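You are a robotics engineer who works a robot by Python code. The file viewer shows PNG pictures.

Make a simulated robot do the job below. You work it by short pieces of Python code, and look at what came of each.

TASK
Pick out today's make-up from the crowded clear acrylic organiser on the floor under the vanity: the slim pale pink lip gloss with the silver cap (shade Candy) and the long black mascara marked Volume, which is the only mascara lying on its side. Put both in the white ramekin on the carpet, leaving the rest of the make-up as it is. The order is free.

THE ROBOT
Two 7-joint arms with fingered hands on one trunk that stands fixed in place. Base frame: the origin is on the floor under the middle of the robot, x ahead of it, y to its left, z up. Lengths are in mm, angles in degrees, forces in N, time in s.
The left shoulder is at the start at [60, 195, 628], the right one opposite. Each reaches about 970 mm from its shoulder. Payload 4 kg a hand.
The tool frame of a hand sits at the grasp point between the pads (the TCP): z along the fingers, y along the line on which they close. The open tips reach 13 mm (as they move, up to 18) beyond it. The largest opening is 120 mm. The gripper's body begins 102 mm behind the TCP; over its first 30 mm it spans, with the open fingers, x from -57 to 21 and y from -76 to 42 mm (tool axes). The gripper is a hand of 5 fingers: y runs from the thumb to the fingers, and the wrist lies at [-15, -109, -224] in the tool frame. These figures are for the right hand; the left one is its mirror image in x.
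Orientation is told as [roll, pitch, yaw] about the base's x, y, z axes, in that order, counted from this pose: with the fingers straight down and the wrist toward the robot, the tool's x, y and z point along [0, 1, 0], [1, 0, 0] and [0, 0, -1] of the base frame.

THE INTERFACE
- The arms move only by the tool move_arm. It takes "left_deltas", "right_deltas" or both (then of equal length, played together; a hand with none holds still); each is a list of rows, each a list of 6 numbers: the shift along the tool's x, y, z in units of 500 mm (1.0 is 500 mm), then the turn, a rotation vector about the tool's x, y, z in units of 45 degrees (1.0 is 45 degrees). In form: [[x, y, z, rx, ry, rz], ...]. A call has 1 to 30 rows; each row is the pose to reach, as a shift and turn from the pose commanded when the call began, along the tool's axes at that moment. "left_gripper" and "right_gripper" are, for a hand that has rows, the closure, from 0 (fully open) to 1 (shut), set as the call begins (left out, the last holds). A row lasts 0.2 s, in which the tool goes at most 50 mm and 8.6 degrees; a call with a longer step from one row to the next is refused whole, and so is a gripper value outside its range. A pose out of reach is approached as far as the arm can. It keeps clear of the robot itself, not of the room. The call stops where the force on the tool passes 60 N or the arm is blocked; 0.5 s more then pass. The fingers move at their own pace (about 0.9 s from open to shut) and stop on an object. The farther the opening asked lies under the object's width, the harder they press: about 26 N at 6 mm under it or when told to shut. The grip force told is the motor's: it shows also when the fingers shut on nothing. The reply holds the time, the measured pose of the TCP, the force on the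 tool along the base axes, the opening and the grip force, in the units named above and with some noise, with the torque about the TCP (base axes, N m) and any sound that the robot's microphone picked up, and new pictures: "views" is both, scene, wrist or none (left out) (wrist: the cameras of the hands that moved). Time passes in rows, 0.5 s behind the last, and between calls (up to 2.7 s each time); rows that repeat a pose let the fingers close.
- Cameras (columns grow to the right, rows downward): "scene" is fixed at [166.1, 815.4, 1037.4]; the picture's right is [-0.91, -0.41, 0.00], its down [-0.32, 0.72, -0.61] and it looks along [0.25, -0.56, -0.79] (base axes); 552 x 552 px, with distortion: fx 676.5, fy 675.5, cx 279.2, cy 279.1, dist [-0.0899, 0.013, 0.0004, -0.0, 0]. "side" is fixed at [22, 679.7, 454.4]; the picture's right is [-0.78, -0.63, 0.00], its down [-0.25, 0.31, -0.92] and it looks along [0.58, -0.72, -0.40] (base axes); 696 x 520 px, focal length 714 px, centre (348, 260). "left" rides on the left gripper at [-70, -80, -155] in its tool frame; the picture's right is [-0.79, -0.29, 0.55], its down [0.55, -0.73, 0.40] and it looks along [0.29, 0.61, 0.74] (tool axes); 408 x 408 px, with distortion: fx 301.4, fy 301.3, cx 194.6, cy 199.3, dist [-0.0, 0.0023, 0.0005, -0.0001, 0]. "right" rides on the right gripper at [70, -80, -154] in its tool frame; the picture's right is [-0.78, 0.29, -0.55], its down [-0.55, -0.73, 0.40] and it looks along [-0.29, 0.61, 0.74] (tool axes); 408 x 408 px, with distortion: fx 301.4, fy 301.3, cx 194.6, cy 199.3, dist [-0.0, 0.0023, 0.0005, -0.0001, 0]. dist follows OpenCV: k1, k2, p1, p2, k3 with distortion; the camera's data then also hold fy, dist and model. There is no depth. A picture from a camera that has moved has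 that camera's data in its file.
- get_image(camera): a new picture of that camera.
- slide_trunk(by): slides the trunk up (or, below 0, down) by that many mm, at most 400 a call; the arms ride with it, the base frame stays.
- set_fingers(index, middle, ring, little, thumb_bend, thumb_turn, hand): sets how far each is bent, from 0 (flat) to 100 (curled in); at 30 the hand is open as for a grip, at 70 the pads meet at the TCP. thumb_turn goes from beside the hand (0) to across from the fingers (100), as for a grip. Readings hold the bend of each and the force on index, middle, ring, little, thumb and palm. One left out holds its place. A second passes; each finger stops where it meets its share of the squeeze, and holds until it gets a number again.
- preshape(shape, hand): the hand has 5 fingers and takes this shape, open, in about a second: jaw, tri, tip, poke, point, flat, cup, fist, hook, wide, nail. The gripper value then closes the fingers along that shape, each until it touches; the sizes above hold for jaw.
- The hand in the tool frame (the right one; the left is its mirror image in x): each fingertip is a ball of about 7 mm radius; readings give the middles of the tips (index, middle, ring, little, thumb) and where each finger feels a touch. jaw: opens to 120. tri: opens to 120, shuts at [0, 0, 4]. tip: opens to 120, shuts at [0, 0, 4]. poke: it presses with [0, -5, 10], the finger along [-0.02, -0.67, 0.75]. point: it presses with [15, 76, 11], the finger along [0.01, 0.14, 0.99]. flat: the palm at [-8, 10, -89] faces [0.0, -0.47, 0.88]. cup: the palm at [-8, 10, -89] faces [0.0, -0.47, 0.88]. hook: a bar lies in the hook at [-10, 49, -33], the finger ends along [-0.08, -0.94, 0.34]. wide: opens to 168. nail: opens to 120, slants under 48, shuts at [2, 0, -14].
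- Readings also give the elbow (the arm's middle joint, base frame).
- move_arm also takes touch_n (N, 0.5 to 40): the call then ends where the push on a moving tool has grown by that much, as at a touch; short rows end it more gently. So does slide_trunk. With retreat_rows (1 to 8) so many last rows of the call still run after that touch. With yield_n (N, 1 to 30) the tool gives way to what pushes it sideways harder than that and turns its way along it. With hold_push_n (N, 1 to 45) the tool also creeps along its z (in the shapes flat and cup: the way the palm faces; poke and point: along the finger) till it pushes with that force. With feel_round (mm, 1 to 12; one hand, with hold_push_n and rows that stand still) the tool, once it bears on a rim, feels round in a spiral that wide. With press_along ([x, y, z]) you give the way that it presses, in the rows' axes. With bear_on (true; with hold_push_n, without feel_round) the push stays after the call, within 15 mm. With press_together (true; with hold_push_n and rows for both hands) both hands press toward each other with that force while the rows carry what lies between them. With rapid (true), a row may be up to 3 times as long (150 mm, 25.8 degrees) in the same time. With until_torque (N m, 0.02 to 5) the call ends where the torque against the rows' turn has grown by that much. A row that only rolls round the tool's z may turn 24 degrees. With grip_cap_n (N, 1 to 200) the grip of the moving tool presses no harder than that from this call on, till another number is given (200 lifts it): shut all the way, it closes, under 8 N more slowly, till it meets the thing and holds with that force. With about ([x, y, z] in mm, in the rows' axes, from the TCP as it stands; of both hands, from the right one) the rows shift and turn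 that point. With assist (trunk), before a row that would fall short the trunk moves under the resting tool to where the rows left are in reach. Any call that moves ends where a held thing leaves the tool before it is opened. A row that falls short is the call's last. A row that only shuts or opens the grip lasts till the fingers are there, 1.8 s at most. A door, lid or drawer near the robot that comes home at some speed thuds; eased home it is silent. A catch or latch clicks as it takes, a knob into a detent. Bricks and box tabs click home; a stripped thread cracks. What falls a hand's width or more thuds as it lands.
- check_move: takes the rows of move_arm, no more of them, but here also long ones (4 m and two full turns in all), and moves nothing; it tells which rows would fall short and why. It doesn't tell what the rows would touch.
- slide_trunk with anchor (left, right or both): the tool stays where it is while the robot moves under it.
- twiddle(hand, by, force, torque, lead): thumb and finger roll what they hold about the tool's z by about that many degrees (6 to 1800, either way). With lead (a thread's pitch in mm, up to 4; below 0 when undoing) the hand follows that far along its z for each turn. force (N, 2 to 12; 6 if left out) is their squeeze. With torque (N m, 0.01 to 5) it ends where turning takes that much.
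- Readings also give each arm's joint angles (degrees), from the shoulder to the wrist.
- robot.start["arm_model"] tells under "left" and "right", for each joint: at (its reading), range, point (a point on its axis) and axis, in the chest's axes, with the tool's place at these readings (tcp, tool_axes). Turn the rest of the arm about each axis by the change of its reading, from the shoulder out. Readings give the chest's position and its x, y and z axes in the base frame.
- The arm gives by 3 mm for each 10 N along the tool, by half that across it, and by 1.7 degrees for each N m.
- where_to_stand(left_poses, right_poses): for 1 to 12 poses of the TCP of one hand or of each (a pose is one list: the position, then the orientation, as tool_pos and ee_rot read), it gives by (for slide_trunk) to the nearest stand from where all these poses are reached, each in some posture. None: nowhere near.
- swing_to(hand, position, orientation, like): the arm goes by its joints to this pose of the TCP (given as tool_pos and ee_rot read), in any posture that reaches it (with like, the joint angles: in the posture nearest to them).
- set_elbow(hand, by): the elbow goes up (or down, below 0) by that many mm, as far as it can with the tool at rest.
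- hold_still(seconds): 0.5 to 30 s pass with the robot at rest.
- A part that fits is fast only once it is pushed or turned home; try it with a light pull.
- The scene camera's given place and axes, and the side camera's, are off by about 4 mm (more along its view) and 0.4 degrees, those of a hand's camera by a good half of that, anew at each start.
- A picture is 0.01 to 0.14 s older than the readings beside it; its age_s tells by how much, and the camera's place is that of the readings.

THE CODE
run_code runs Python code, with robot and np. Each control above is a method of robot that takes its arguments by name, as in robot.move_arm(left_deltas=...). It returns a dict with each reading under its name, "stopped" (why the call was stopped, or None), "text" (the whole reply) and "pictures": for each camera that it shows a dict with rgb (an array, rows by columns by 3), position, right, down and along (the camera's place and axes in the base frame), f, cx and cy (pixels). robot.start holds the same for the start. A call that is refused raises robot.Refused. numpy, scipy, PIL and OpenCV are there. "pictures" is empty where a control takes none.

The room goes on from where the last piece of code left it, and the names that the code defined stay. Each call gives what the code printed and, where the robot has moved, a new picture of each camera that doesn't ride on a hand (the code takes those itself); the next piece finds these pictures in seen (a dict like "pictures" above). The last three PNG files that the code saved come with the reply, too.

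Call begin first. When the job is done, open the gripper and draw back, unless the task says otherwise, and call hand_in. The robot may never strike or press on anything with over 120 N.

Request:
begin()

```text
The code runs in /workdir/runs/start0.
t: 0.0
left_tool_pos: [474.5, 231.0, 331.9]
left_ee_rot: [0.0, 0.1, 0.0]
left_force: [-0.3, 0.1, -0.1]
left_moment: [0.01, 0.02, 0.01]
left_grip_width: 119.7
left_grasp_force: 0.1
left_shape: jaw
left_bend: [30.0, 30.0, 30.0, 30.0, 30.0, 97.0]
left_finger forces: [0.0, 0.0, 0.0, 0.0, 0.1, 0.1]
left_fingertips: [[-5.8, 67.0, 4.9], [11.2, 67.3, 5.2], [28.3, 67.8, -0.2], [43.5, 69.0, -18.1], [0.0, -67.6, 1.7]]
left_joint angles: [7.9, 29.3, 4.5, 133.6, 34.9, -27.1, -48.9]
left_elbow: [263.7, 319.2, 890.2]
right_tool_pos: [471.7, -124.8, 266.2]
right_ee_rot: [0.2, 0.0, 0.0]
right_force: [0.7, -0.2, -0.1]
right_moment: [0.04, 0.03, 0.01]
right_grip_width: 119.5
right_grasp_force: 0.2
right_shape: jaw
right_bend: [30.0, 30.0, 30.0, 30.0, 30.0, 97.0]
right_finger forces: [0.0, 0.1, 0.1, 0.0, 0.0, 0.0]
right_fingertips: [[5.7, 66.7, 4.3], [-10.8, 66.8, 5.4], [-28.2, 67.7, -0.2], [-42.6, 69.0, -17.7], [0.5, -66.5, 1.8]]
right_joint angles: [-35.0, 55.8, -22.0, 132.4, 22.4, -36.1, -1.7]
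right_elbow: [321.1, -98.5, 845.4]
trunk travel left (down, up): [-50.0, 540.0]
chest position: [0.4, 0.0, 628.4]
chest axes: [[1.0, 0.0, -0.0019], [0.0, 1.0, -0.0006], [0.0019, 0.0006, 1.0]]
at 0 s; pictures: scene, side
```

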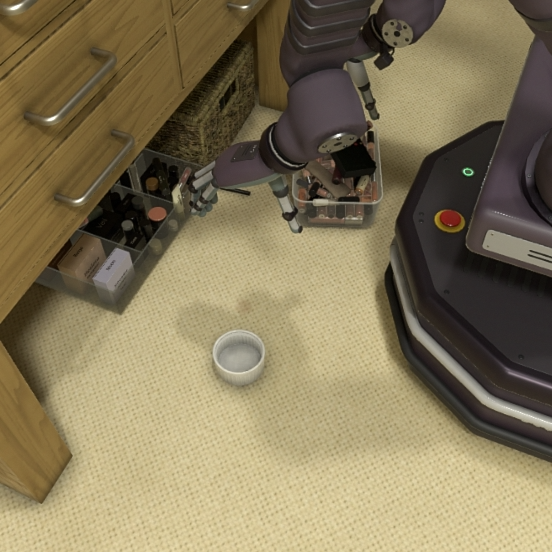

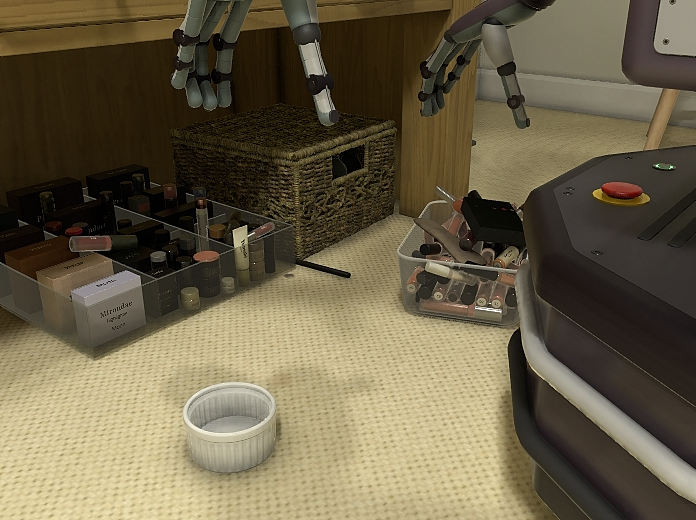

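```python
import numpy as np, cv2, json
from PIL import Image
print(robot.start.keys())
for k,v in robot.start['pictures'].items():
    print(k,{a:b for a,b in v.items() if a!='rgb'})
print(robot.start['arm_model'])
def save(p,name,crop=None,s=2):
    im=p['rgb'] if isinstance(p,dict) else p
    if crop: im=im[crop[1]:crop[3],crop[0]:crop[2]]
    im=cv2.resize(im,None,fx=s,fy=s,interpolation=cv2.INTER_CUBIC)
    Image.fromarray(im).save(name)
P0=robot.start['pictures']
save(P0['side'],'a.png',(0,140,360,370),4)
l=robot.get_image(camera='left'); r=robot.get_image(camera='right')
print(l.keys())
print({a:b for a,b in l['pictures']['left'].items() if a!='rgb'})
save(l['pictures']['left'],'l.png'); save(r['pictures']['right'],'r.png')
```

```text
dict_keys(['stopped', 'text', 't', 'left_tool_pos', 'left_ee_rot', 'left_force', 'left_moment', 'left_grip_width', 'left_grasp_force', 'left_shape', 'left_bend', 'left_finger forces', 'left_fingertips', 'left_joint angles', 'left_elbow', 'right_tool_pos', 'right_ee_rot', 'right_force', 'right_moment', 'right_grip_width', 'right_grasp_force', 'right_shape', 'right_bend', 'right_finger forces', 'right_fingertips', 'right_joint angles', 'right_elbow', 'trunk travel left (down, up)', 'chest position', 'chest axes', 'pictures', 'arm_model'])
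scene {'position': array([ 166.1,  815.4, 1037.4]), 'right': array([-0.9127, -0.4086,  0.    ]), 'down': array([-0.3241,  0.724 , -0.609 ]), 'along': array([ 0.2488, -0.5558, -0.7932]), 'f': 676.5, 'cx': 279.2, 'cy': 279.1, 'fy': 675.5, 'dist': array([-0.0899,  0.013 ,  0.0004, -0.    ,  0.    ]), 'model': 'radial', 'age_s': 0.068}
right {'position': array([393.4, -55.7, 420.7]), 'right': array([ 0.2918, -0.7841,  0.5476]), 'down': array([-0.7356, -0.55  , -0.3956]), 'along': array([ 0.6114, -0.2875, -0.7373]), 'f': 301.4, 'cx': 194.6, 'cy': 199.3, 'fy': 301.3, 'dist': array([-0.    ,  0.0023,  0.0005, -0.0001,  0.    ]), 'model': 'radial', 'age_s': 0.084}
left {'position': array([396.1, 162.1, 486.4]), 'right': array([-0.291 , -0.7852, -0.5466]), 'down': array([-0.7357,  0.5489, -0.3968]), 'along': array([ 0.6116,  0.2866, -0.7374]), 'f': 301.4, 'cx': 194.6, 'cy': 199.3, 'fy': 301.3, 'dist': array([-0.    ,  0.0023,  0.0005, -0.0001,  0.    ]), 'model': 'radial', 'age_s': 0.09}
side {'position': array([ 22. , 679.7, 454.4]), 'right': array([-0.7784, -0.6278,  0.    ]), 'down': array([-0.248 ,  0.3075, -0.9186]), 'along': array([ 0.5767, -0.7151, -0.3951]), 'f': 714.3, 'cx': 348.0, 'cy': 260.0, 'age_s': 0.063}
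{'left': {'at': [7.86, 29.27, 4.52, 133.61, 34.93, -27.08, -48.88], 'range': [[-129.0, 129.0], [-84.0, 118.0], [-147.0, 147.0], [2.0, 147.0], [-164.0, 164.0], [-115.0, 115.0], [-172.0, 172.0]], 'point': [[59.1, 137.4, -155.6], [58.8, 194.2, 0.5], [109.9, 232.4, 84.8], [261.8, 316.8, 263.8], [331.5, 284.5, 172.5], [364.6, 244.9, -71.2], [406.8, 245.0, -127.0]], 'axis': [[-0.0017, 0.3423, 0.9396], [-0.1362, 0.9307, -0.3393], [-0.4828, -0.3615, -0.7977], [-0.0676, 0.9235, -0.3776], [-0.2992, 0.3423, 0.8907], [-0.6004, 0.658, -0.4545], [-0.604, -0.0006, 0.797]], 'slides': [False, False, False, False, False, False, False], 'tcp': [473.8, 230.1, -294.6], 'tool_axes': [[0.0, 1.0, 0.0007], [1.0, 0.0, 0.0028], [0.0028, 0.0007, -1.0]]}, 'right': {'at': [-34.98, 55.78, -22.04, 132.39, 22.4, -36.06, -1.73], 'range': [[-129.0, 129.0], [-84.0, 118.0], [-147.0, 147.0], [2.0, 147.0], [-164.0, 164.0], [-115.0, 115.0], [-172.0, 172.0]], 'point': [[59.1, -137.9, -155.8], [58.8, -195.0, 0.3], [130.3, -168.4, 73.4], [321.3, -96.6, 217.0], [358.7, -81.0, 104.7], [361.8, -141.4, -136.9], [404.1, -141.4, -192.7]], 'axis': [[0.0017, 0.3435, -0.9392], [-0.5738, 0.7695, 0.2804], [0.6763, 0.2521, 0.6922], [-0.3585, 0.9335, 0.0103], [0.0194, 0.0185, -0.9997], [0.0242, 0.9995, 0.0189], [0.604, 0.0005, -0.797]], 'slides': [False, False, False, False, False, False, False], 'tcp': [471.0, -126.3, -360.3], 'tool_axes': [[0.0001, 1.0, 0.0007], [1.0, -0.0001, 0.0027], [0.0027, 0.0007, -1.0]]}}
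dict_keys(['stopped', 'text', 'taken', 'pictures'])
{'position': array([396.1, 162.1, 486.4]), 'right': array([-0.291 , -0.7852, -0.5466]), 'down': array([-0.7357,  0.5489, -0.3968]), 'along': array([ 0.6116,  0.2866, -0.7374]), 'f': 301.4, 'cx': 194.6, 'cy': 199.3, 'fy': 301.3, 'dist': array([-0.    ,  0.0023,  0.0005, -0.0001,  0.    ]), 'model': 'radial', 'age_s': 0.09}
at 0 s; pictures: a.png, l.png, r.png
```

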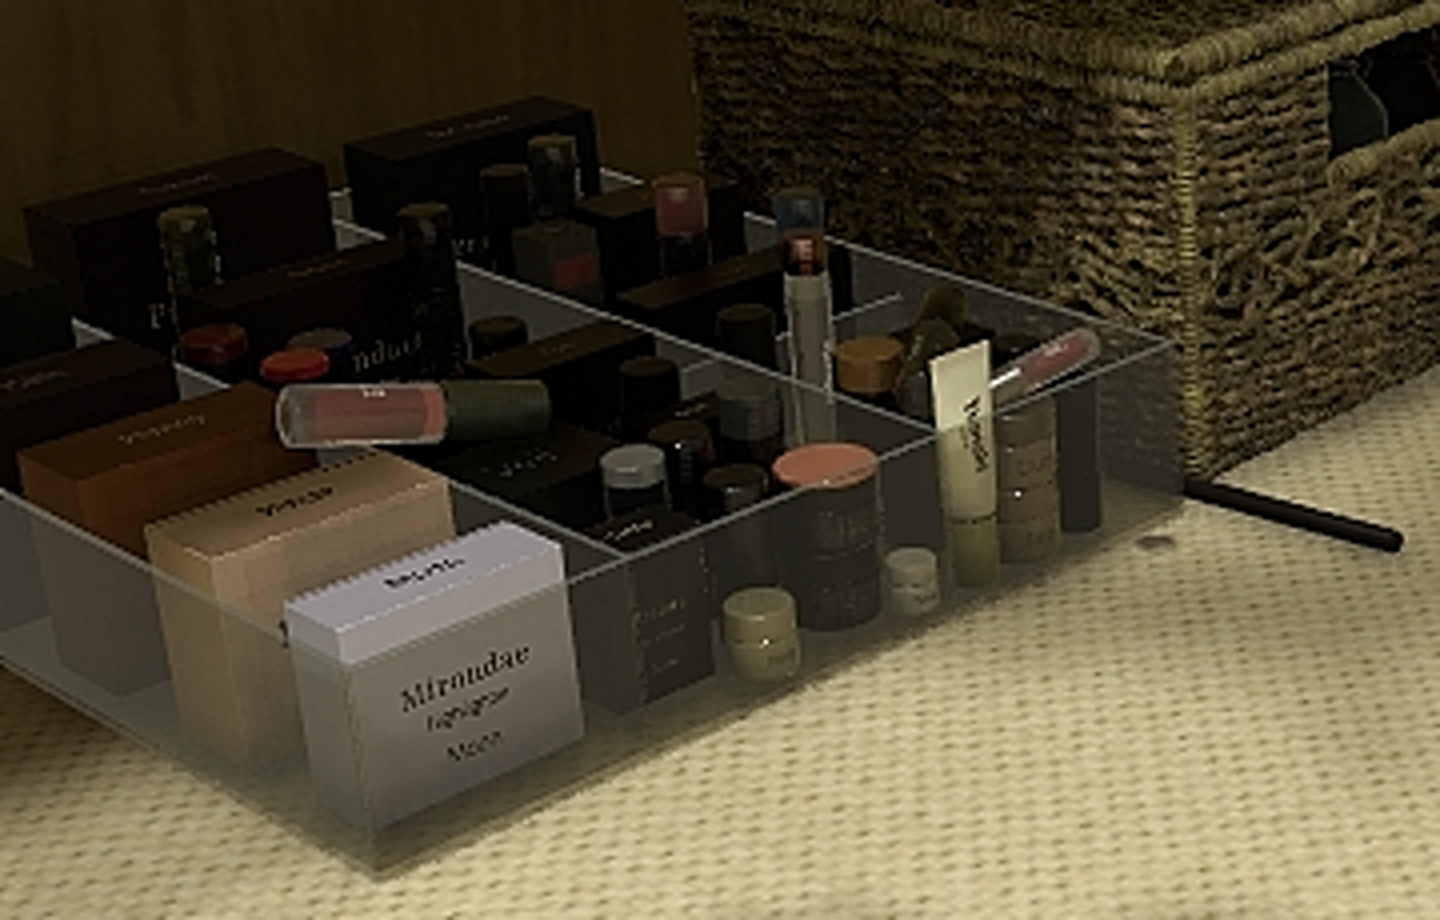

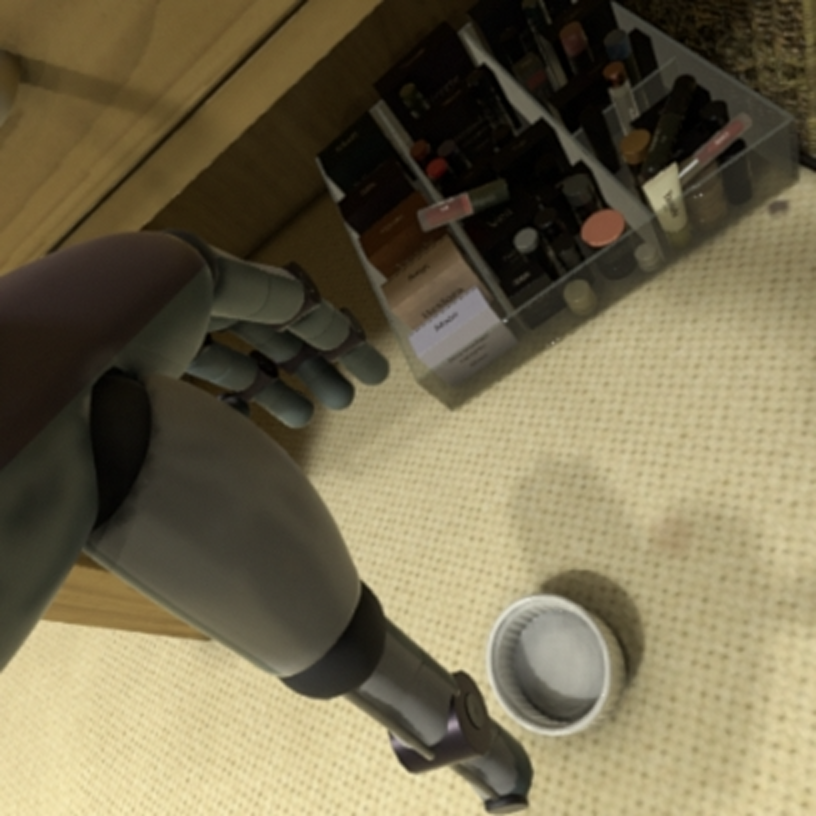

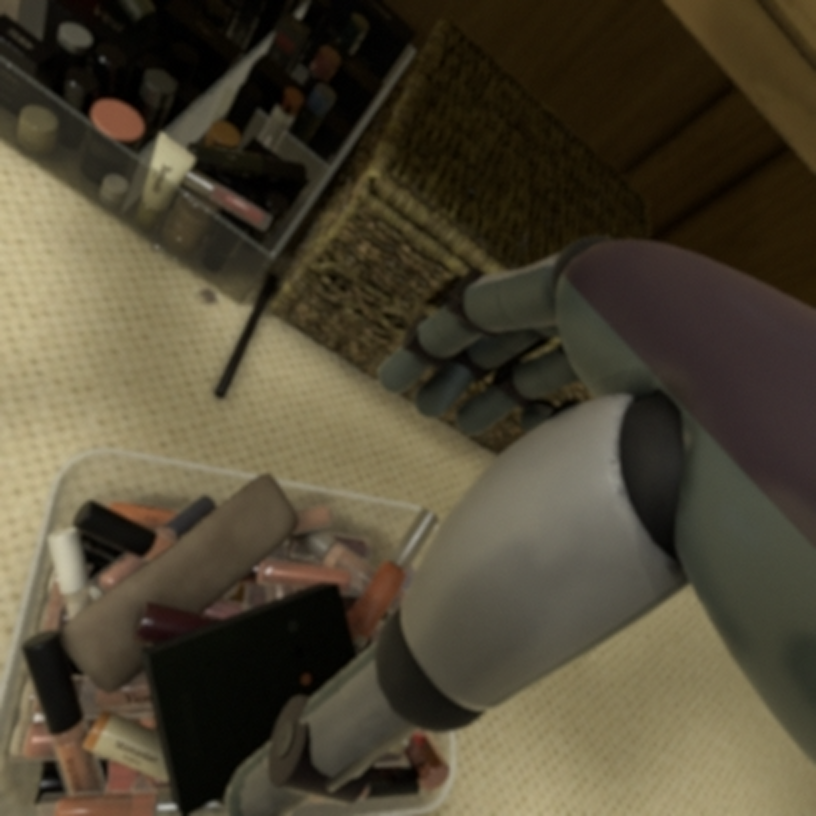

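```python
from scipy.spatial.transform import Rotation as Rot
def Kd(p):
    K=np.array([[p['f'],0,p['cx']],[0,p.get('fy',p['f']),p['cy']],[0,0,1.]])
    return K,np.array(p.get('dist',np.zeros(5)),float)
def Rc(p): return np.array([p['right'],p['down'],p['along']])
def ray(p,uv):
    K,d=Kd(p)
    n=cv2.undistortPoints(np.array([[uv]],float),K,d)[0,0]
    v=Rc(p).T@np.array([n[0],n[1],1]); return np.array(p['position'],float),v/np.linalg.norm(v)
def proj(p,X):
    K,d=Kd(p); X=np.atleast_2d(X).astype(float)
    c=(Rc(p)@(X-p['position']).T).T
    return cv2.projectPoints(c,np.zeros(3),np.zeros(3),K,d)[0][:,0]
def tri(*obs):
    A=np.zeros((3,3));b=np.zeros(3);rs=[]
    for p,uv in obs:
        o,v=ray(p,uv);M=np.eye(3)-np.outer(v,v);A+=M;b+=M@o;rs.append((o,M))
    X=np.linalg.solve(A,b)
    return X.round(1),[round(float(np.linalg.norm(M@(X-o))),1) for o,M in rs]
def onz(p,uv,z):
    o,v=ray(p,uv); return (o+v*(z-o[2])/v[2]).round(1)
S,C,L,R=P0['side'],P0['scene'],P0['left'],P0['right']
def sc(u,v,x0=0,y0=140,s=4): return ((u+.5)/s-.5+x0,(v+.5)/s-.5+y0)
def h(u,v): return ((u+.5)/2-.5,(v+.5)/2-.5)
print('gloss end',tri((S,sc(1092,342)),(L,h(747,123)),(R,h(268,222))))
print('peach lid',tri((S,sc(826,465)),(L,h(603,228)),(R,h(118,120)),(C,(157,214))))
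print('corner FR top',tri((S,sc(1175,343)),(L,h(797,120)),(R,h(272,256))))
print('corner FL top',tri((S,sc(340,665)),(L,h(420,375))))
print('corner FL bot',onz(S,sc(378,880),0),onz(L,h(452,408),0),onz(C,(121,314),0))
print('ramekin rim',tri((S,(229,410)),(L,h(549,665)),(C,(239,353))))
print('masc far end',tri((L,h(686,80)),(R,h(303,174)),(S,sc(945,295))))
print('masc near end',tri((L,h(650,168)),(R,h(195,157)),(S,sc(905,385))))
print('tube top',tri((L,h(660,174)),(R,h(178,143)),(S,sc(960,352))))
def gam(im,g=0.55): return (255*(im/255.)**g).astype(np.uint8)
save(gam(L['rgb']),'l.png',(280,10,408,138),7)
save(gam(R['rgb']),'r.png',(50,30,178,158),7)
save(C,'c.png',(0,0,330,330),3)
```

```text
gloss end (array([755.3, -40.5,  75.2]), [4.3, 3.6, 0.8])
peach lid (array([757.9,  86.2,  66.1]), [2.8, 5.2, 0.8, 2.3])
corner FR top (array([728. , -58.6,  76.2]), [3.8, 3.3, 1.2])
corner FL top (array([742.9, 286.4,  69.7]), [1.5, 1.5])
corner FL bot [733.1 289.7   0. ] [743.2 292.    0. ] [727.7 284.4   0. ]
ramekin rim (array([480. , 295.4,  43.5]), [2.1, 4.3, 5.3])
masc far end (array([833.2, -39.6,  75.7]), [4.3, 2.4, 2.3])
masc near end (array([776.4,  30.9,  72.1]), [5.4, 5.3, 0.4])
tube top (array([742.4,  36.9,  97.9]), [4.3, 1.5, 4.1])
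at 0 s; pictures: l.png, r.png, c.png
```

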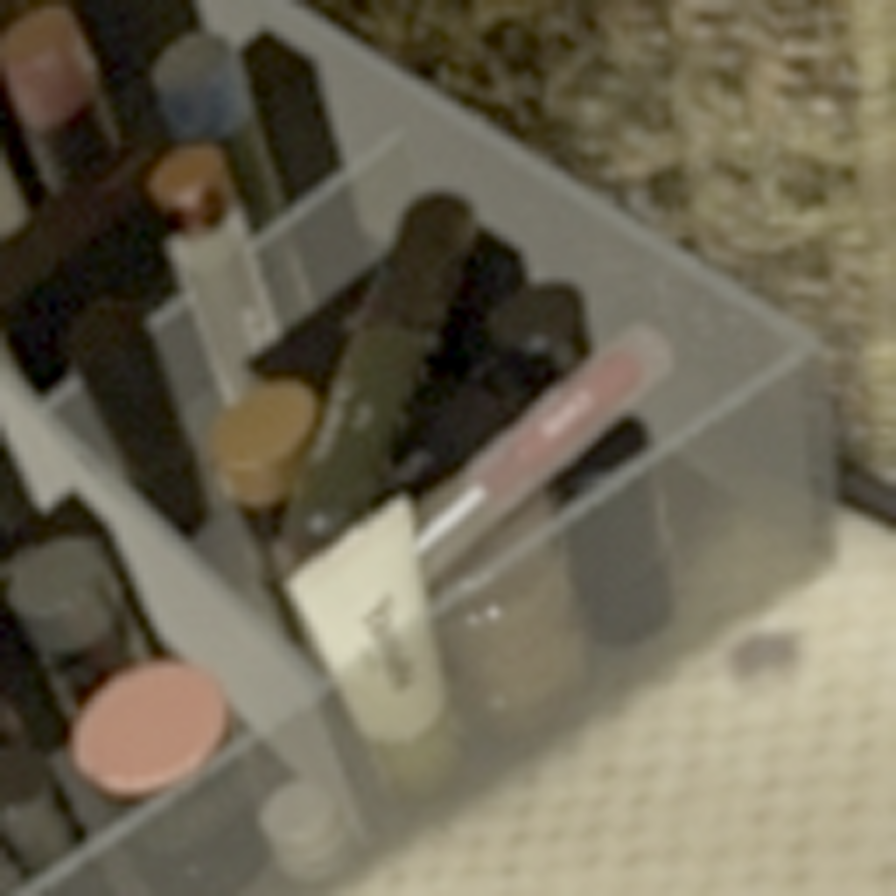

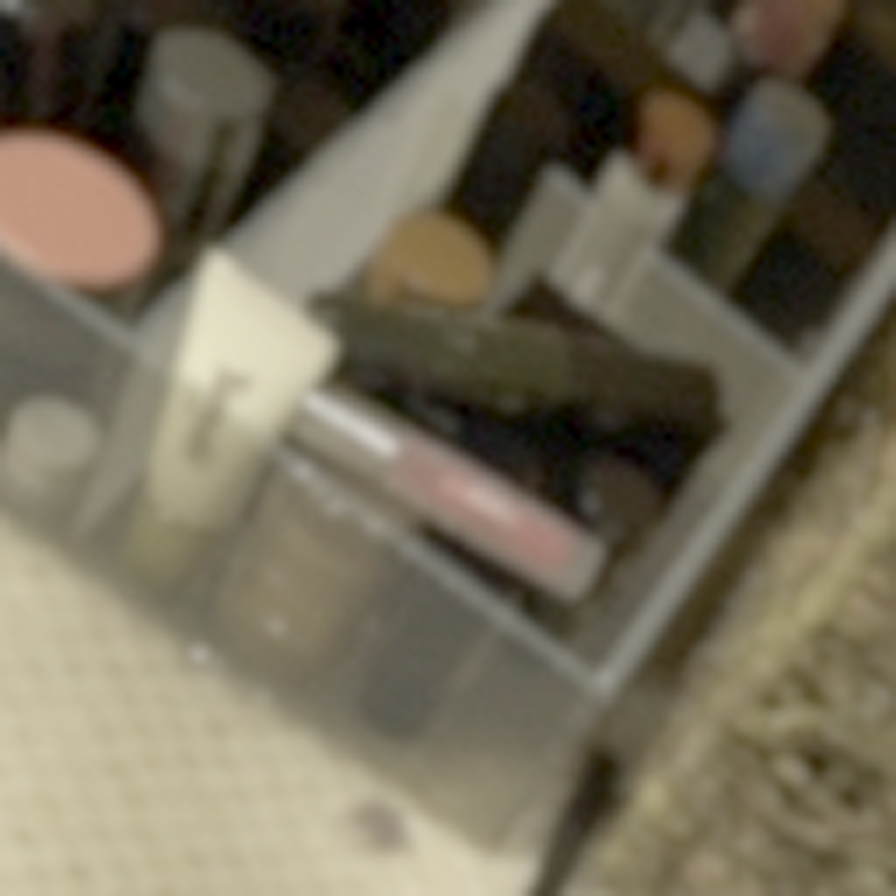

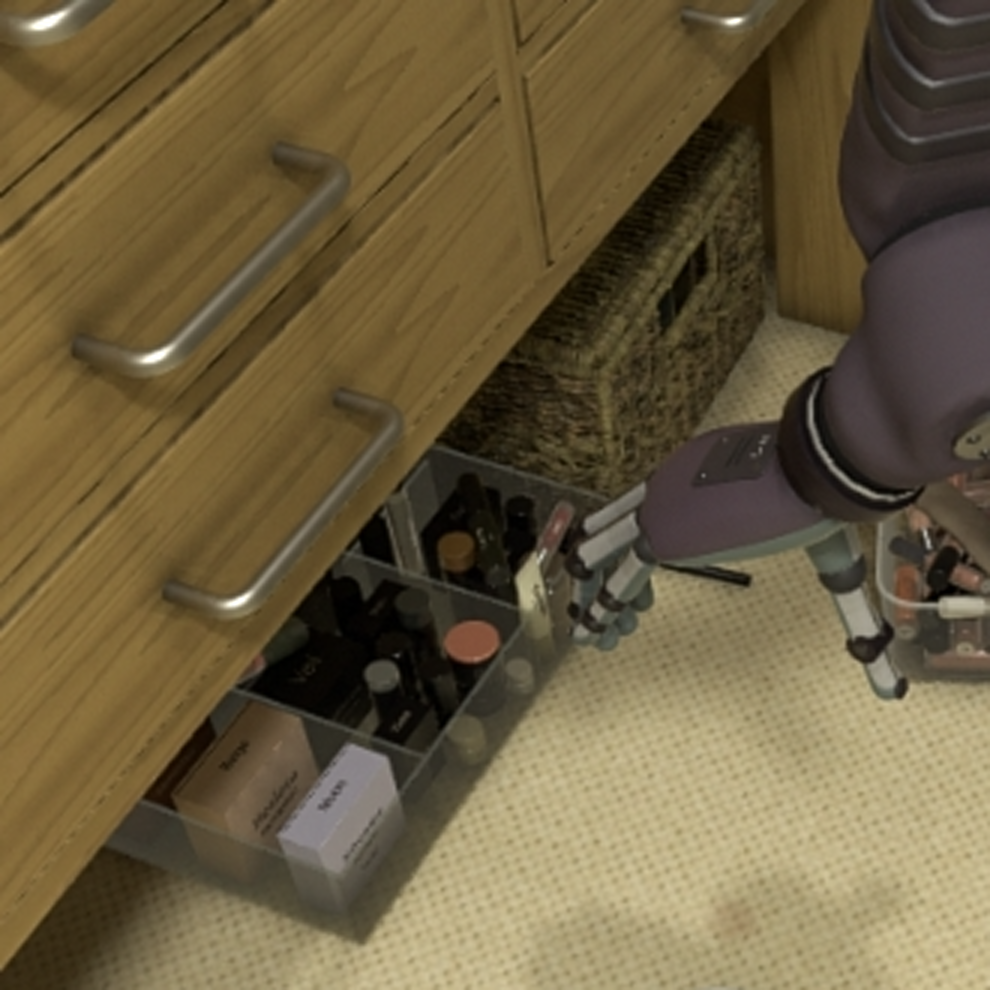

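```python
def plane(p,a,b):
    o,v1=ray(p,a);_,v2=ray(p,b);n=np.cross(v1,v2);n/=np.linalg.norm(n);return n,n@o
def line_at_y(pls,y):
    A=np.array([[n[0],n[2]] for n,d in pls]);b=np.array([d-n[1]*y for n,d in pls])
    x=np.linalg.lstsq(A,b,rcond=None)[0];return x.round(1),(A@x-b).round(1)
pl=[plane(C,(0,322),(268,1)),plane(S,(0,56),(440,11)),plane(L,h(150,213),h(380,2))]
for y in (-200,0,200,400): print(y,line_at_y(pl,y),line_at_y(pl[:2],y))
print(onz(C,(260,106),0),onz(S,(401,214),0),onz(C,(72,457),0),onz(C,(42,501),0))
print('basket',tri((S,(297,160)),(R,h(378,182)),(C,(200,121))), onz(S,(299,261),0))
print('tub',tri((S,(437,188)),(R,h(430,515))))
save(S,'a.png',(0,0,696,300),2)
save(gam(L['rgb']),'l.png',None,2)
save(gam(R['rgb']),'r.png',None,2)
```

```text
-200 (array([661.4, 369.3]), array([ 0.2,  0.5, -0.7])) (array([661.4, 369.8]), array([ 0., -0.]))
0 (array([659.1, 371.5]), array([-0.4, -0.7,  1. ])) (array([659.2, 370.8]), array([0., 0.]))
200 (array([656.8, 373.7]), array([-1. , -1.9,  2.7])) (array([657. , 371.7]), array([0., 0.]))
400 (array([654.5, 375.9]), array([-1.6, -3.1,  4.4])) (array([654.8, 372.7]), array([0., 0.]))
[ 750.6 -376.4    0. ] [ 745.5 -377.3   -0. ] [650. 560.   0.] [651.7 642.    0. ]
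basket (array([742.4, -87. , 172.1]), [5.2, 5.2, 0.7]) [743.9 -90.2   0. ]
tub (array([ 579.8, -227.7,  121.7]), [2.0, 2.0])
at 0 s; pictures: a.png, l.png, r.png
```

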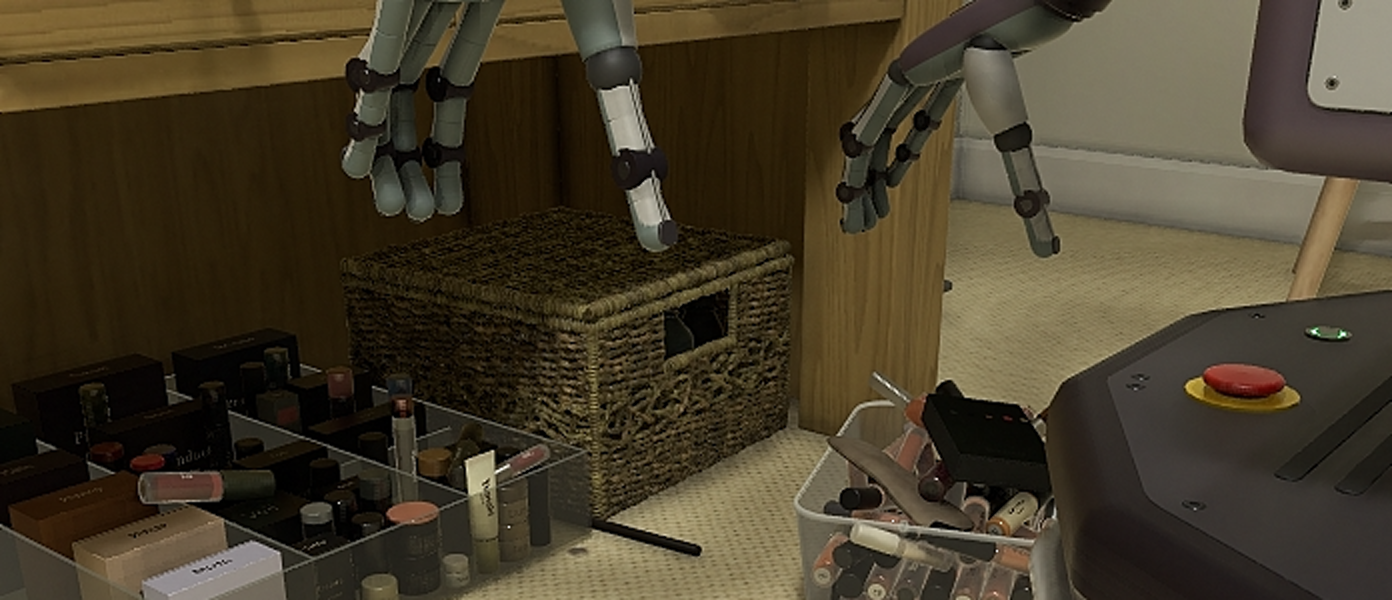

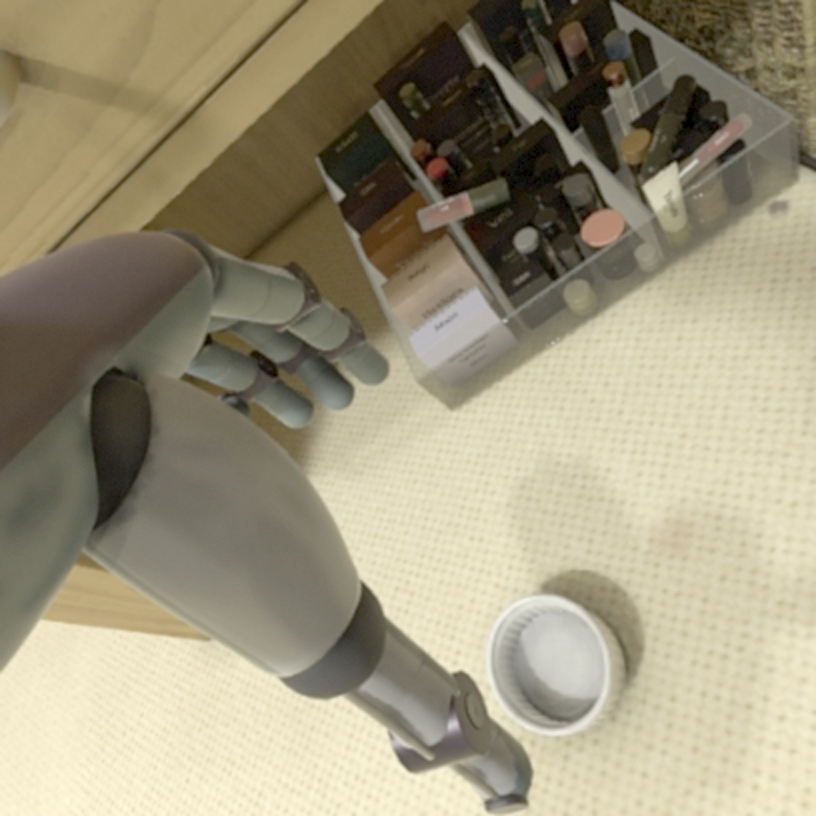

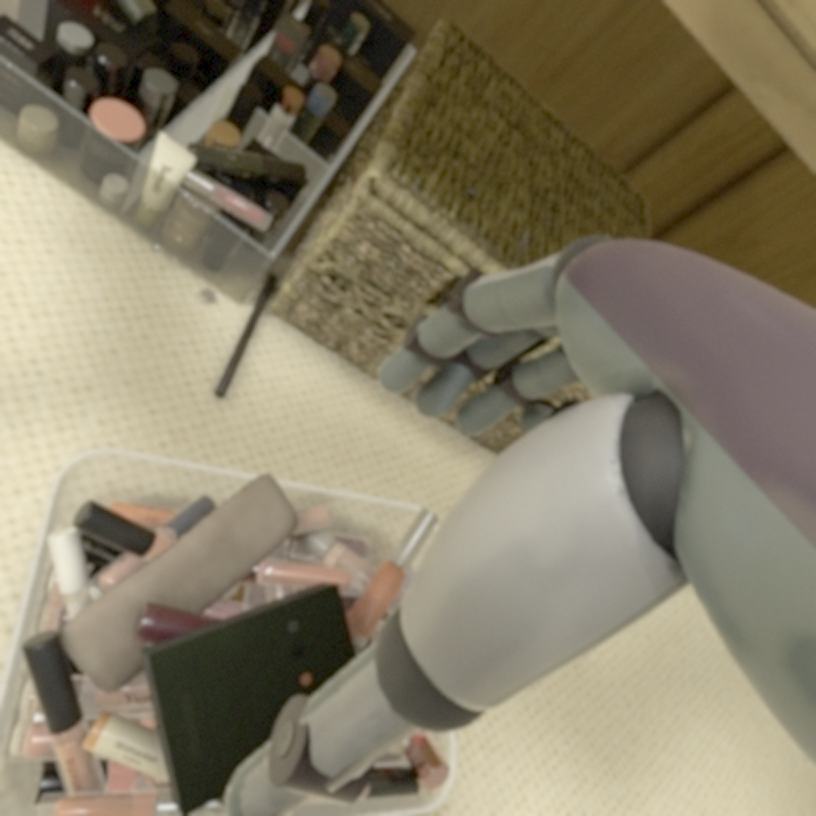

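```python
R0=np.array([[0,1,0],[1,0,0],[0,0,-1.]]).T
def RM(rpy): return Rot.from_euler('xyz',rpy,degrees=True).as_matrix()@R0
def RPY(M): return Rot.from_matrix(M@R0.T).as_euler('xyz',degrees=True)
st=dict(robot.start)
def upd(r):
    for k,v in r.items():
        if k not in('pictures',): st[k]=v
    return r
def cur(hand): return np.array(st[hand+'_tool_pos'],float),RM(st[hand+'_ee_rot'])
def rows_to(hand,pos,M,step=30,ang=6,hold=0,frm=None):
    p0,M0=frm or cur(hand)
    d=M0.T@(np.array(pos,float)-p0); rv=Rot.from_matrix(M0.T@M).as_rotvec(degrees=True)
    n=int(max(1,np.ceil(np.linalg.norm(d)/step),np.ceil(np.linalg.norm(rv)/ang)))
    rows=[list(d*i/n/500)+list(rv*i/n/45) for i in range(1,n+1)]
    return rows+[rows[-1]]*hold
def show(hand,r=None):
    r=r or st
    print('t',r['t'],'stop',r.get('stopped'),*[f"{k}={r[hand+'_'+k]}" for k in ('tool_pos','ee_rot','force','grip_width','grasp_force','elbow','finger forces')],'chest',r['chest position'])
    for ln in r['text'].split('\n'):
        if not ln.startswith(('left_','right_','t:','trunk travel','chest')): print('  >',ln)
def go(hand,pos,rpy=None,step=30,ang=6,hold=0,grip=None,quiet=False,**kw):
    M=cur(hand)[1] if rpy is None else (rpy if np.shape(rpy)==(3,3) else RM(rpy))
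    rows=rows_to(hand,pos,M,step,ang,hold)
    assert len(rows)<=30,len(rows)
    a={hand+'_deltas':rows}
    if grip is not None:a[hand+'_gripper']=grip
    r=upd(robot.move_arm(**a,**kw))
    if not quiet: show(hand,r)
    return r
def chk(hand,pos,rpy,frm=None):
    M=rpy if np.shape(rpy)==(3,3) else RM(rpy)
    r=robot.check_move(**{hand+'_deltas':rows_to(hand,pos,M,45,8,frm=frm)}); print(r['text'])
def pic(c): return robot.get_image(camera=c)['pictures'][c]
AM=robot.start['arm_model']
def fk(hand,q,chest=None):
    m=AM[hand];T=np.eye(4);pts=[]
    for i in range(7):
        p=np.array(m['point'][i]);a=np.array(m['axis'][i]);a=a/np.linalg.norm(a)
        pts.append(T[:3,:3]@p+T[:3,3])
        Ri=Rot.from_rotvec(a*np.radians(q[i]-m['at'][i])).as_matrix();Ti=np.eye(4);Ti[:3,:3]=Ri;Ti[:3,3]=p-Ri@p;T=T@Ti
    pts.append(T[:3,:3]@np.array(m['tcp'])+T[:3,3])
    c=np.array(st['chest position'] if chest is None else chest)
    return np.array(pts)+c, T[:3,:3]@np.array(m['tool_axes']).T
print(fk('right',st['right_joint angles']))
ims=[]
for sh in ('tip','nail'):
    r=upd(robot.preshape(shape=sh,hand='left'))
    for g in (0,0.6,0.75,0.85,1):
        r=upd(robot.move_arm(left_deltas=[[0]*6]*2,left_gripper=g,views='none'))
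        print(sh,g,r['left_grip_width'],r['left_bend'],r['left_fingertips'])
        if g in(0.75,): ims.append(pic('left')['rgb'])
    r=upd(robot.move_arm(left_deltas=[[0]*6]*2,left_gripper=0.7,views='none'))
save(np.hstack(ims),'l.png',None,2)
```

```text
(array([[  59.5       , -137.9       ,  472.6       ],
       [  59.20000278, -195.00000572,  628.69999791],
       [ 130.69953666, -168.35488183,  701.78401825],
       [ 321.68085533,  -96.4202334 ,  845.34147111],
       [ 359.01184883,  -80.76278325,  733.02650693],
       [ 362.04899675, -141.10960218,  491.41241964],
       [ 404.36069751, -141.06092454,  435.62131274],
       [ 471.28855482, -125.84361594,  268.04304614]]), array([[-3.80365254e-04,  9.99999345e-01,  2.90919684e-03],
       [ 9.99999448e-01,  3.78739594e-04,  1.20960639e-03],
       [ 1.20823047e-03,  2.90972619e-03, -9.99998927e-01]]))
tip 0 119.9 [30.0, 93.0, 95.0, 96.0, 30.0, 97.0] [[0.8, 66.3, 4.6], [8.7, -8.6, -56.7], [23.6, -10.2, -65.8], [37.6, -9.6, -73.3], [0.3, -67.2, 0.8]]
tip 0.6 47.6 [54.0, 93.0, 95.0, 96.0, 55.0, 100.0] [[0.5, 31.0, 3.8], [8.7, -8.6, -56.7], [23.6, -10.2, -65.8], [37.6, -9.6, -73.3], [0.0, -32.4, 4.4]]
tip 0.75 28.2 [60.0, 93.0, 95.0, 96.0, 60.0, 100.0] [[-0.9, 22.3, 5.0], [9.4, -8.4, -55.9], [23.6, -10.2, -65.8], [36.8, -9.8, -72.7], [-0.6, -23.4, 3.9]]
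tip 0.85 15.1 [64.0, 93.0, 95.0, 96.0, 65.0, 100.0] [[-0.5, 15.5, 5.2], [8.1, -7.7, -55.8], [23.6, -10.2, -65.8], [36.7, -11.5, -72.1], [0.6, -15.7, 4.0]]
tip 1 0.1 [71.0, 96.0, 98.0, 99.0, 71.0, 100.0] [[-0.9, 4.0, 3.2], [8.3, -6.3, -61.9], [24.0, -9.8, -71.3], [37.7, -10.3, -77.4], [3.6, -2.5, 2.9]]
nail 0 120.0 [30.0, 93.0, 95.0, 96.0, 30.0, 97.0] [[-0.1, 67.2, 5.5], [7.8, -6.8, -56.3], [23.7, -10.4, -66.4], [37.2, -11.7, -73.7], [0.3, -67.3, 2.1]]
nail 0.6 48.0 [61.0, 93.0, 95.0, 96.0, 43.0, 100.0] [[-0.3, 30.8, -13.8], [7.8, -6.8, -56.3], [24.1, -10.9, -65.5], [37.2, -11.7, -73.7], [0.3, -31.4, -14.0]]
nail 0.75 30.1 [69.0, 93.0, 95.0, 96.0, 48.0, 100.0] [[-0.6, 21.7, -12.3], [7.8, -6.8, -56.3], [24.4, -9.7, -64.5], [37.2, -11.7, -73.7], [-1.1, -23.6, -14.9]]
nail 0.85 17.5 [71.0, 93.0, 95.0, 96.0, 53.0, 100.0] [[-2.1, 15.5, -13.1], [8.7, -8.0, -56.1], [24.4, -9.7, -64.5], [37.2, -11.7, -73.7], [-0.4, -16.3, -13.8]]
nail 1 0.2 [75.0, 94.0, 96.0, 97.0, 58.0, 100.0] [[-3.4, 2.9, -14.0], [8.9, -6.8, -59.3], [24.1, -9.9, -67.6], [37.0, -10.3, -74.2], [-2.4, -7.4, -15.6]]
at 19 s; pictures: scene, side, l.png
```

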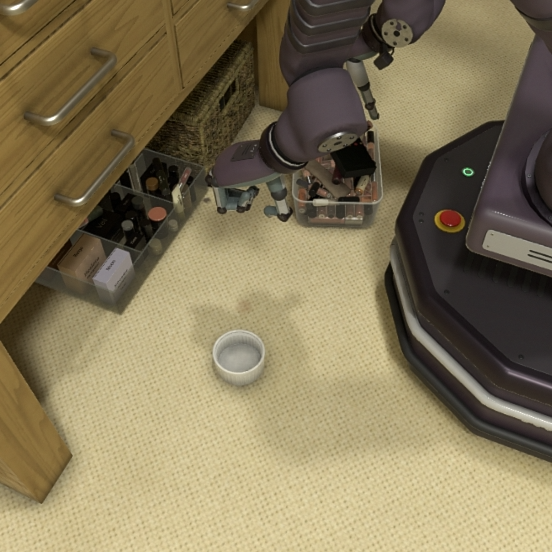

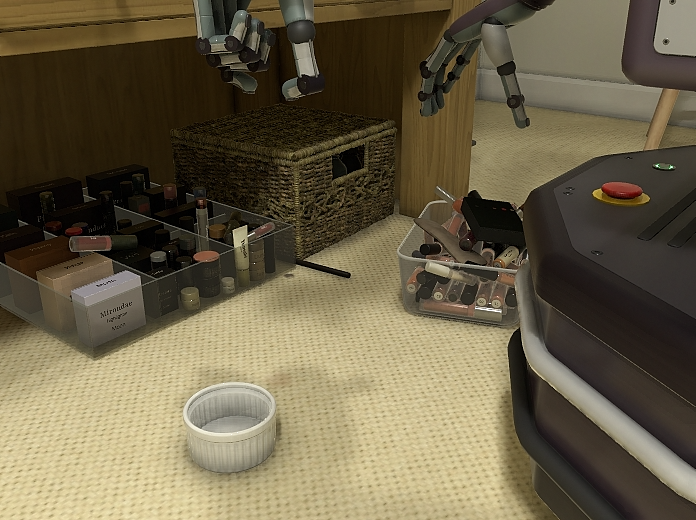

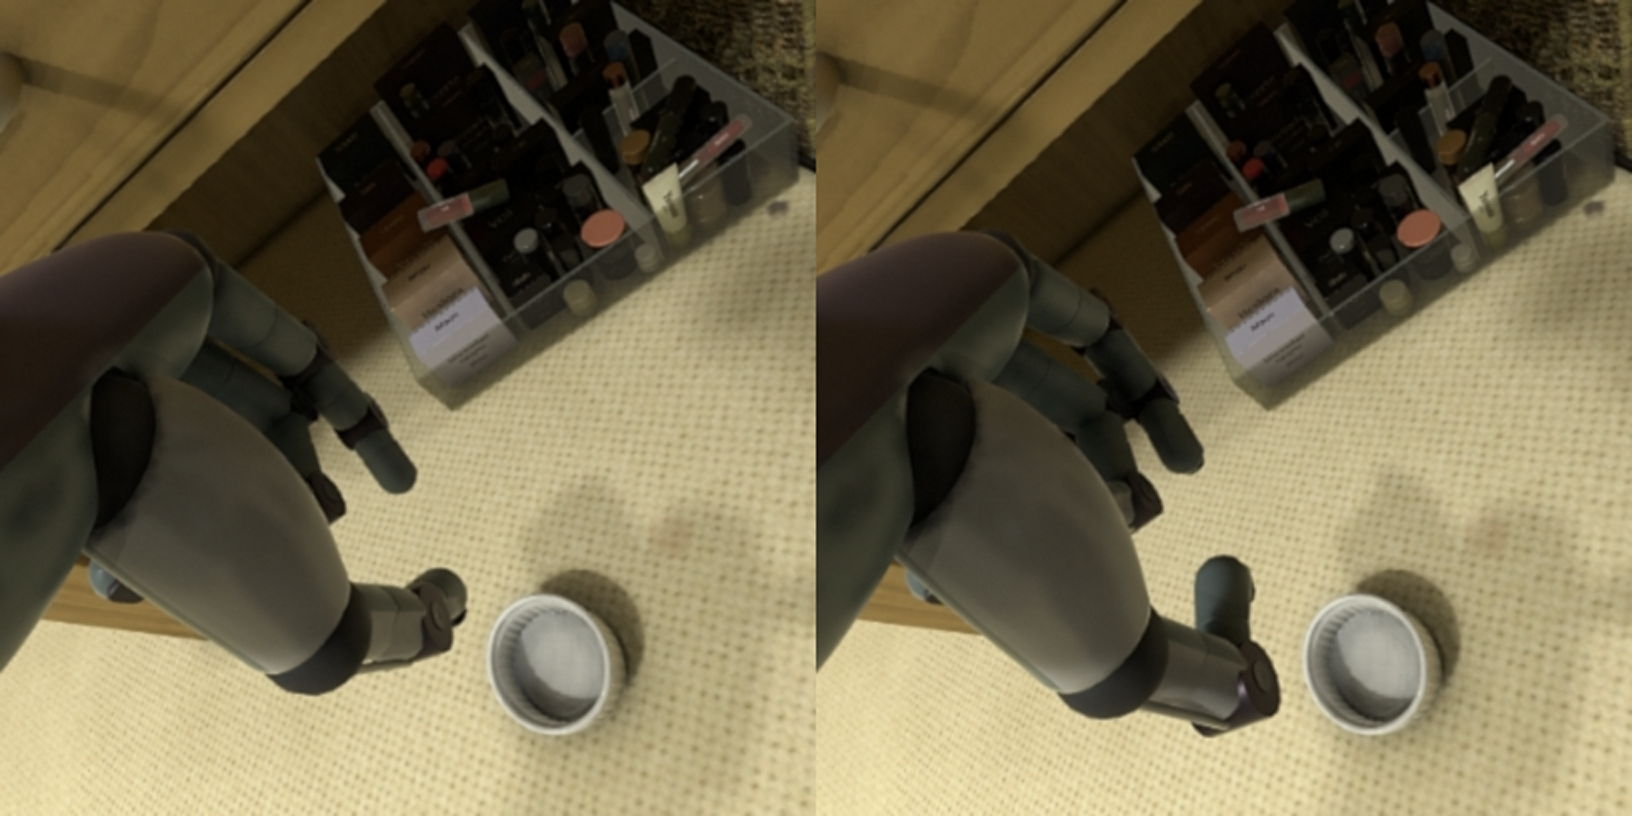

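```python
r=upd(robot.preshape(shape='tip',hand='left'))
r=upd(robot.preshape(shape='tip',hand='right'))
go('right',[450,-300,330],[0,0,0],grip=0.7)
go('left',[560,150,240],[0,-15,0],grip=0.75)
r=upd(robot.slide_trunk(by=-45)); show('left',r)
def clear(hand):
    pts,_=fk(hand,st[hand+'_joint angles'])
    out=[]
    seg=np.vstack([np.linspace(pts[i],pts[i+1],12) for i in (3,4,5,6)])
    dx=np.maximum(655-seg[:,0],0);dz=np.maximum(371-seg[:,2],0)
    d=np.hypot(dx,dz);i=d.argmin()
    hd=np.hypot(np.maximum(615-seg[:,0],0),np.maximum(440-seg[:,2],0)).min()
    print('axis clearance to vanity',d[i].round(),'at',seg[i].round(),'handles',hd.round(),'pts',pts[3:].round().tolist(),'q',st[hand+'_joint angles'])
clear('left')
p=pic('left');save(gam(p['rgb'],.7),'l.png',None,2)
```

```text
t 23.5 stop None tool_pos=[450.5, -301.5, 329.8] ee_rot=[0.2, 0.0, 0.0] force=[-0.8, -0.4, -0.8] grip_width=34.1 grasp_force=0.1 elbow=[271.3, -260.0, 904.7] finger forces=[0.0, 0.0, 0.0, 0.0, 0.0, 0.1] chest [0.4, -0.4, 628.4]
  > right joints allow a turn about the tool's z of: [230.0, -310.0]
t 25.0 stop None tool_pos=[559.2, 150.4, 239.0] ee_rot=[-0.1, -15.0, 0.0] force=[1.1, -0.3, -0.3] grip_width=41.9 grasp_force=1.1 elbow=[369.8, 291.6, 763.6] finger forces=[0.0, 0.1, 0.0, 0.0, 0.1, 0.0] chest [0.5, -0.5, 628.4]
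  > left joints allow a turn about the tool's z of: [330.0, -340.0]
t 26.4 stop None tool_pos=[559.3, 150.8, 194.6] ee_rot=[-0.1, -15.1, 0.0] force=[0.2, -0.1, -0.9] grip_width=29.3 grasp_force=0.1 elbow=[372.9, 300.1, 716.3] finger forces=[0.0, 0.0, 0.1, 0.0, 0.0, 0.1] chest [1.4, -0.2, 582.4]
axis clearance to vanity 180.0 at [510. 157. 263.] handles 190.0 pts [[372.0, 295.0, 719.0], [413.0, 239.0, 622.0], [396.0, 166.0, 384.0], [451.0, 166.0, 342.0], [560.0, 150.0, 197.0]] q [10.4, 56.9, 13.3, 122.7, 19.1, -56.7, -37.9]
at 26 s; pictures: scene, side, l.png
```

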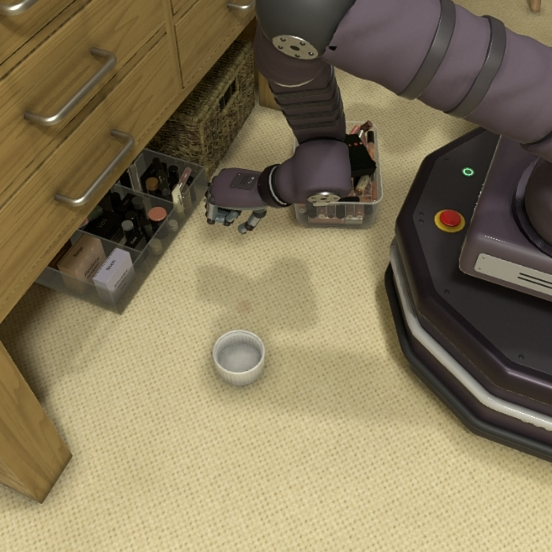

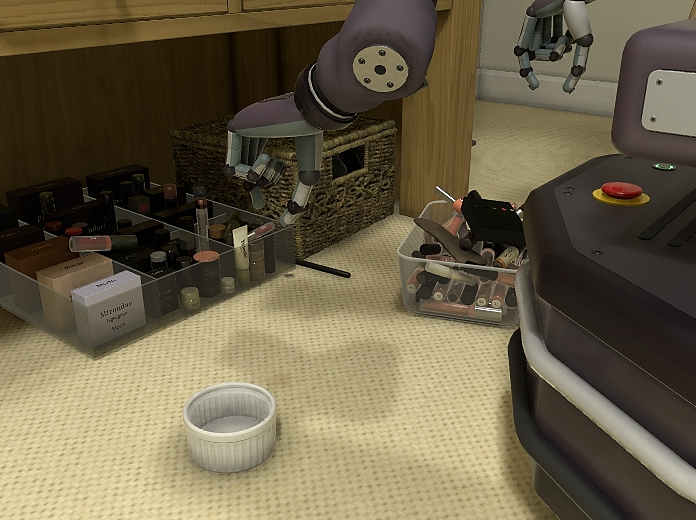

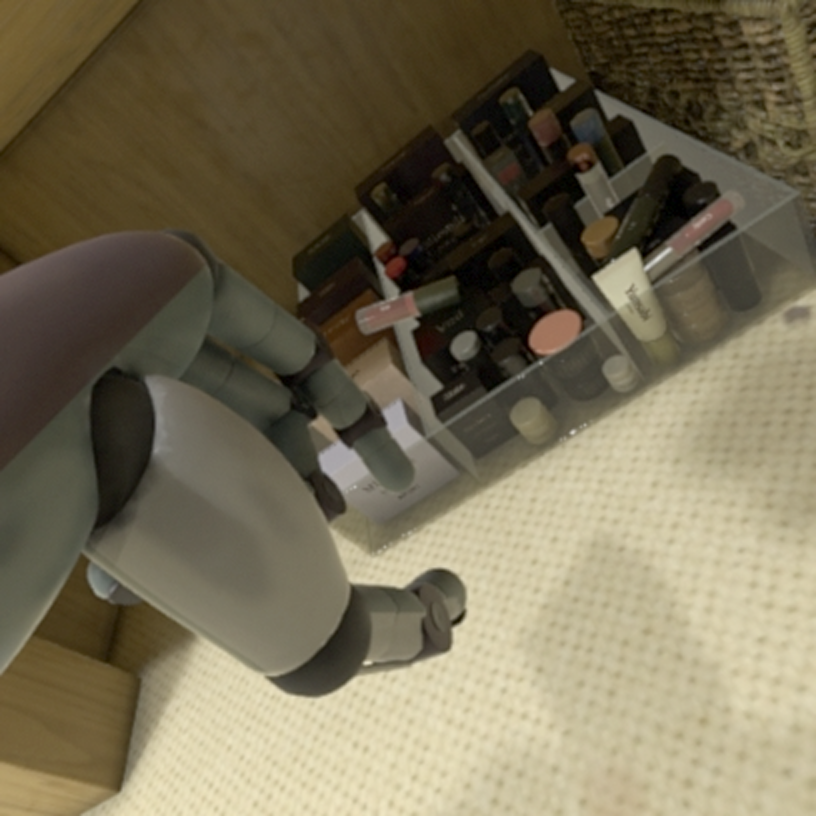

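```python
V={}
go('left',[690,60,160],[0,-25,0],step=20);clear('left')
V['a']=pic('left');save(gam(V['a']['rgb'],.6),'l.png',None,3)
```

```text
t 28.7 stop None tool_pos=[689.4, 58.5, 159.5] ee_rot=[0.3, -24.6, -0.1] force=[0.3, 0.7, 0.3] grip_width=29.3 grasp_force=0.1 elbow=[408.0, 221.5, 634.6] finger forces=[0.1, 0.0, 0.0, 0.1, 0.0, 0.0] chest [1.5, -0.4, 581.9]
  > left joints allow a turn about the tool's z of: [350.0, -320.0]
axis clearance to vanity 127.0 at [572.  73. 276.] handles 131.0 pts [[410.0, 220.0, 636.0], [470.0, 160.0, 552.0], [498.0, 74.0, 320.0], [560.0, 74.0, 287.0], [691.0, 60.0, 163.0]] q [2.6, 74.6, 15.0, 93.9, 20.5, -56.3, -42.6]
at 29 s; pictures: scene, side, l.png
```

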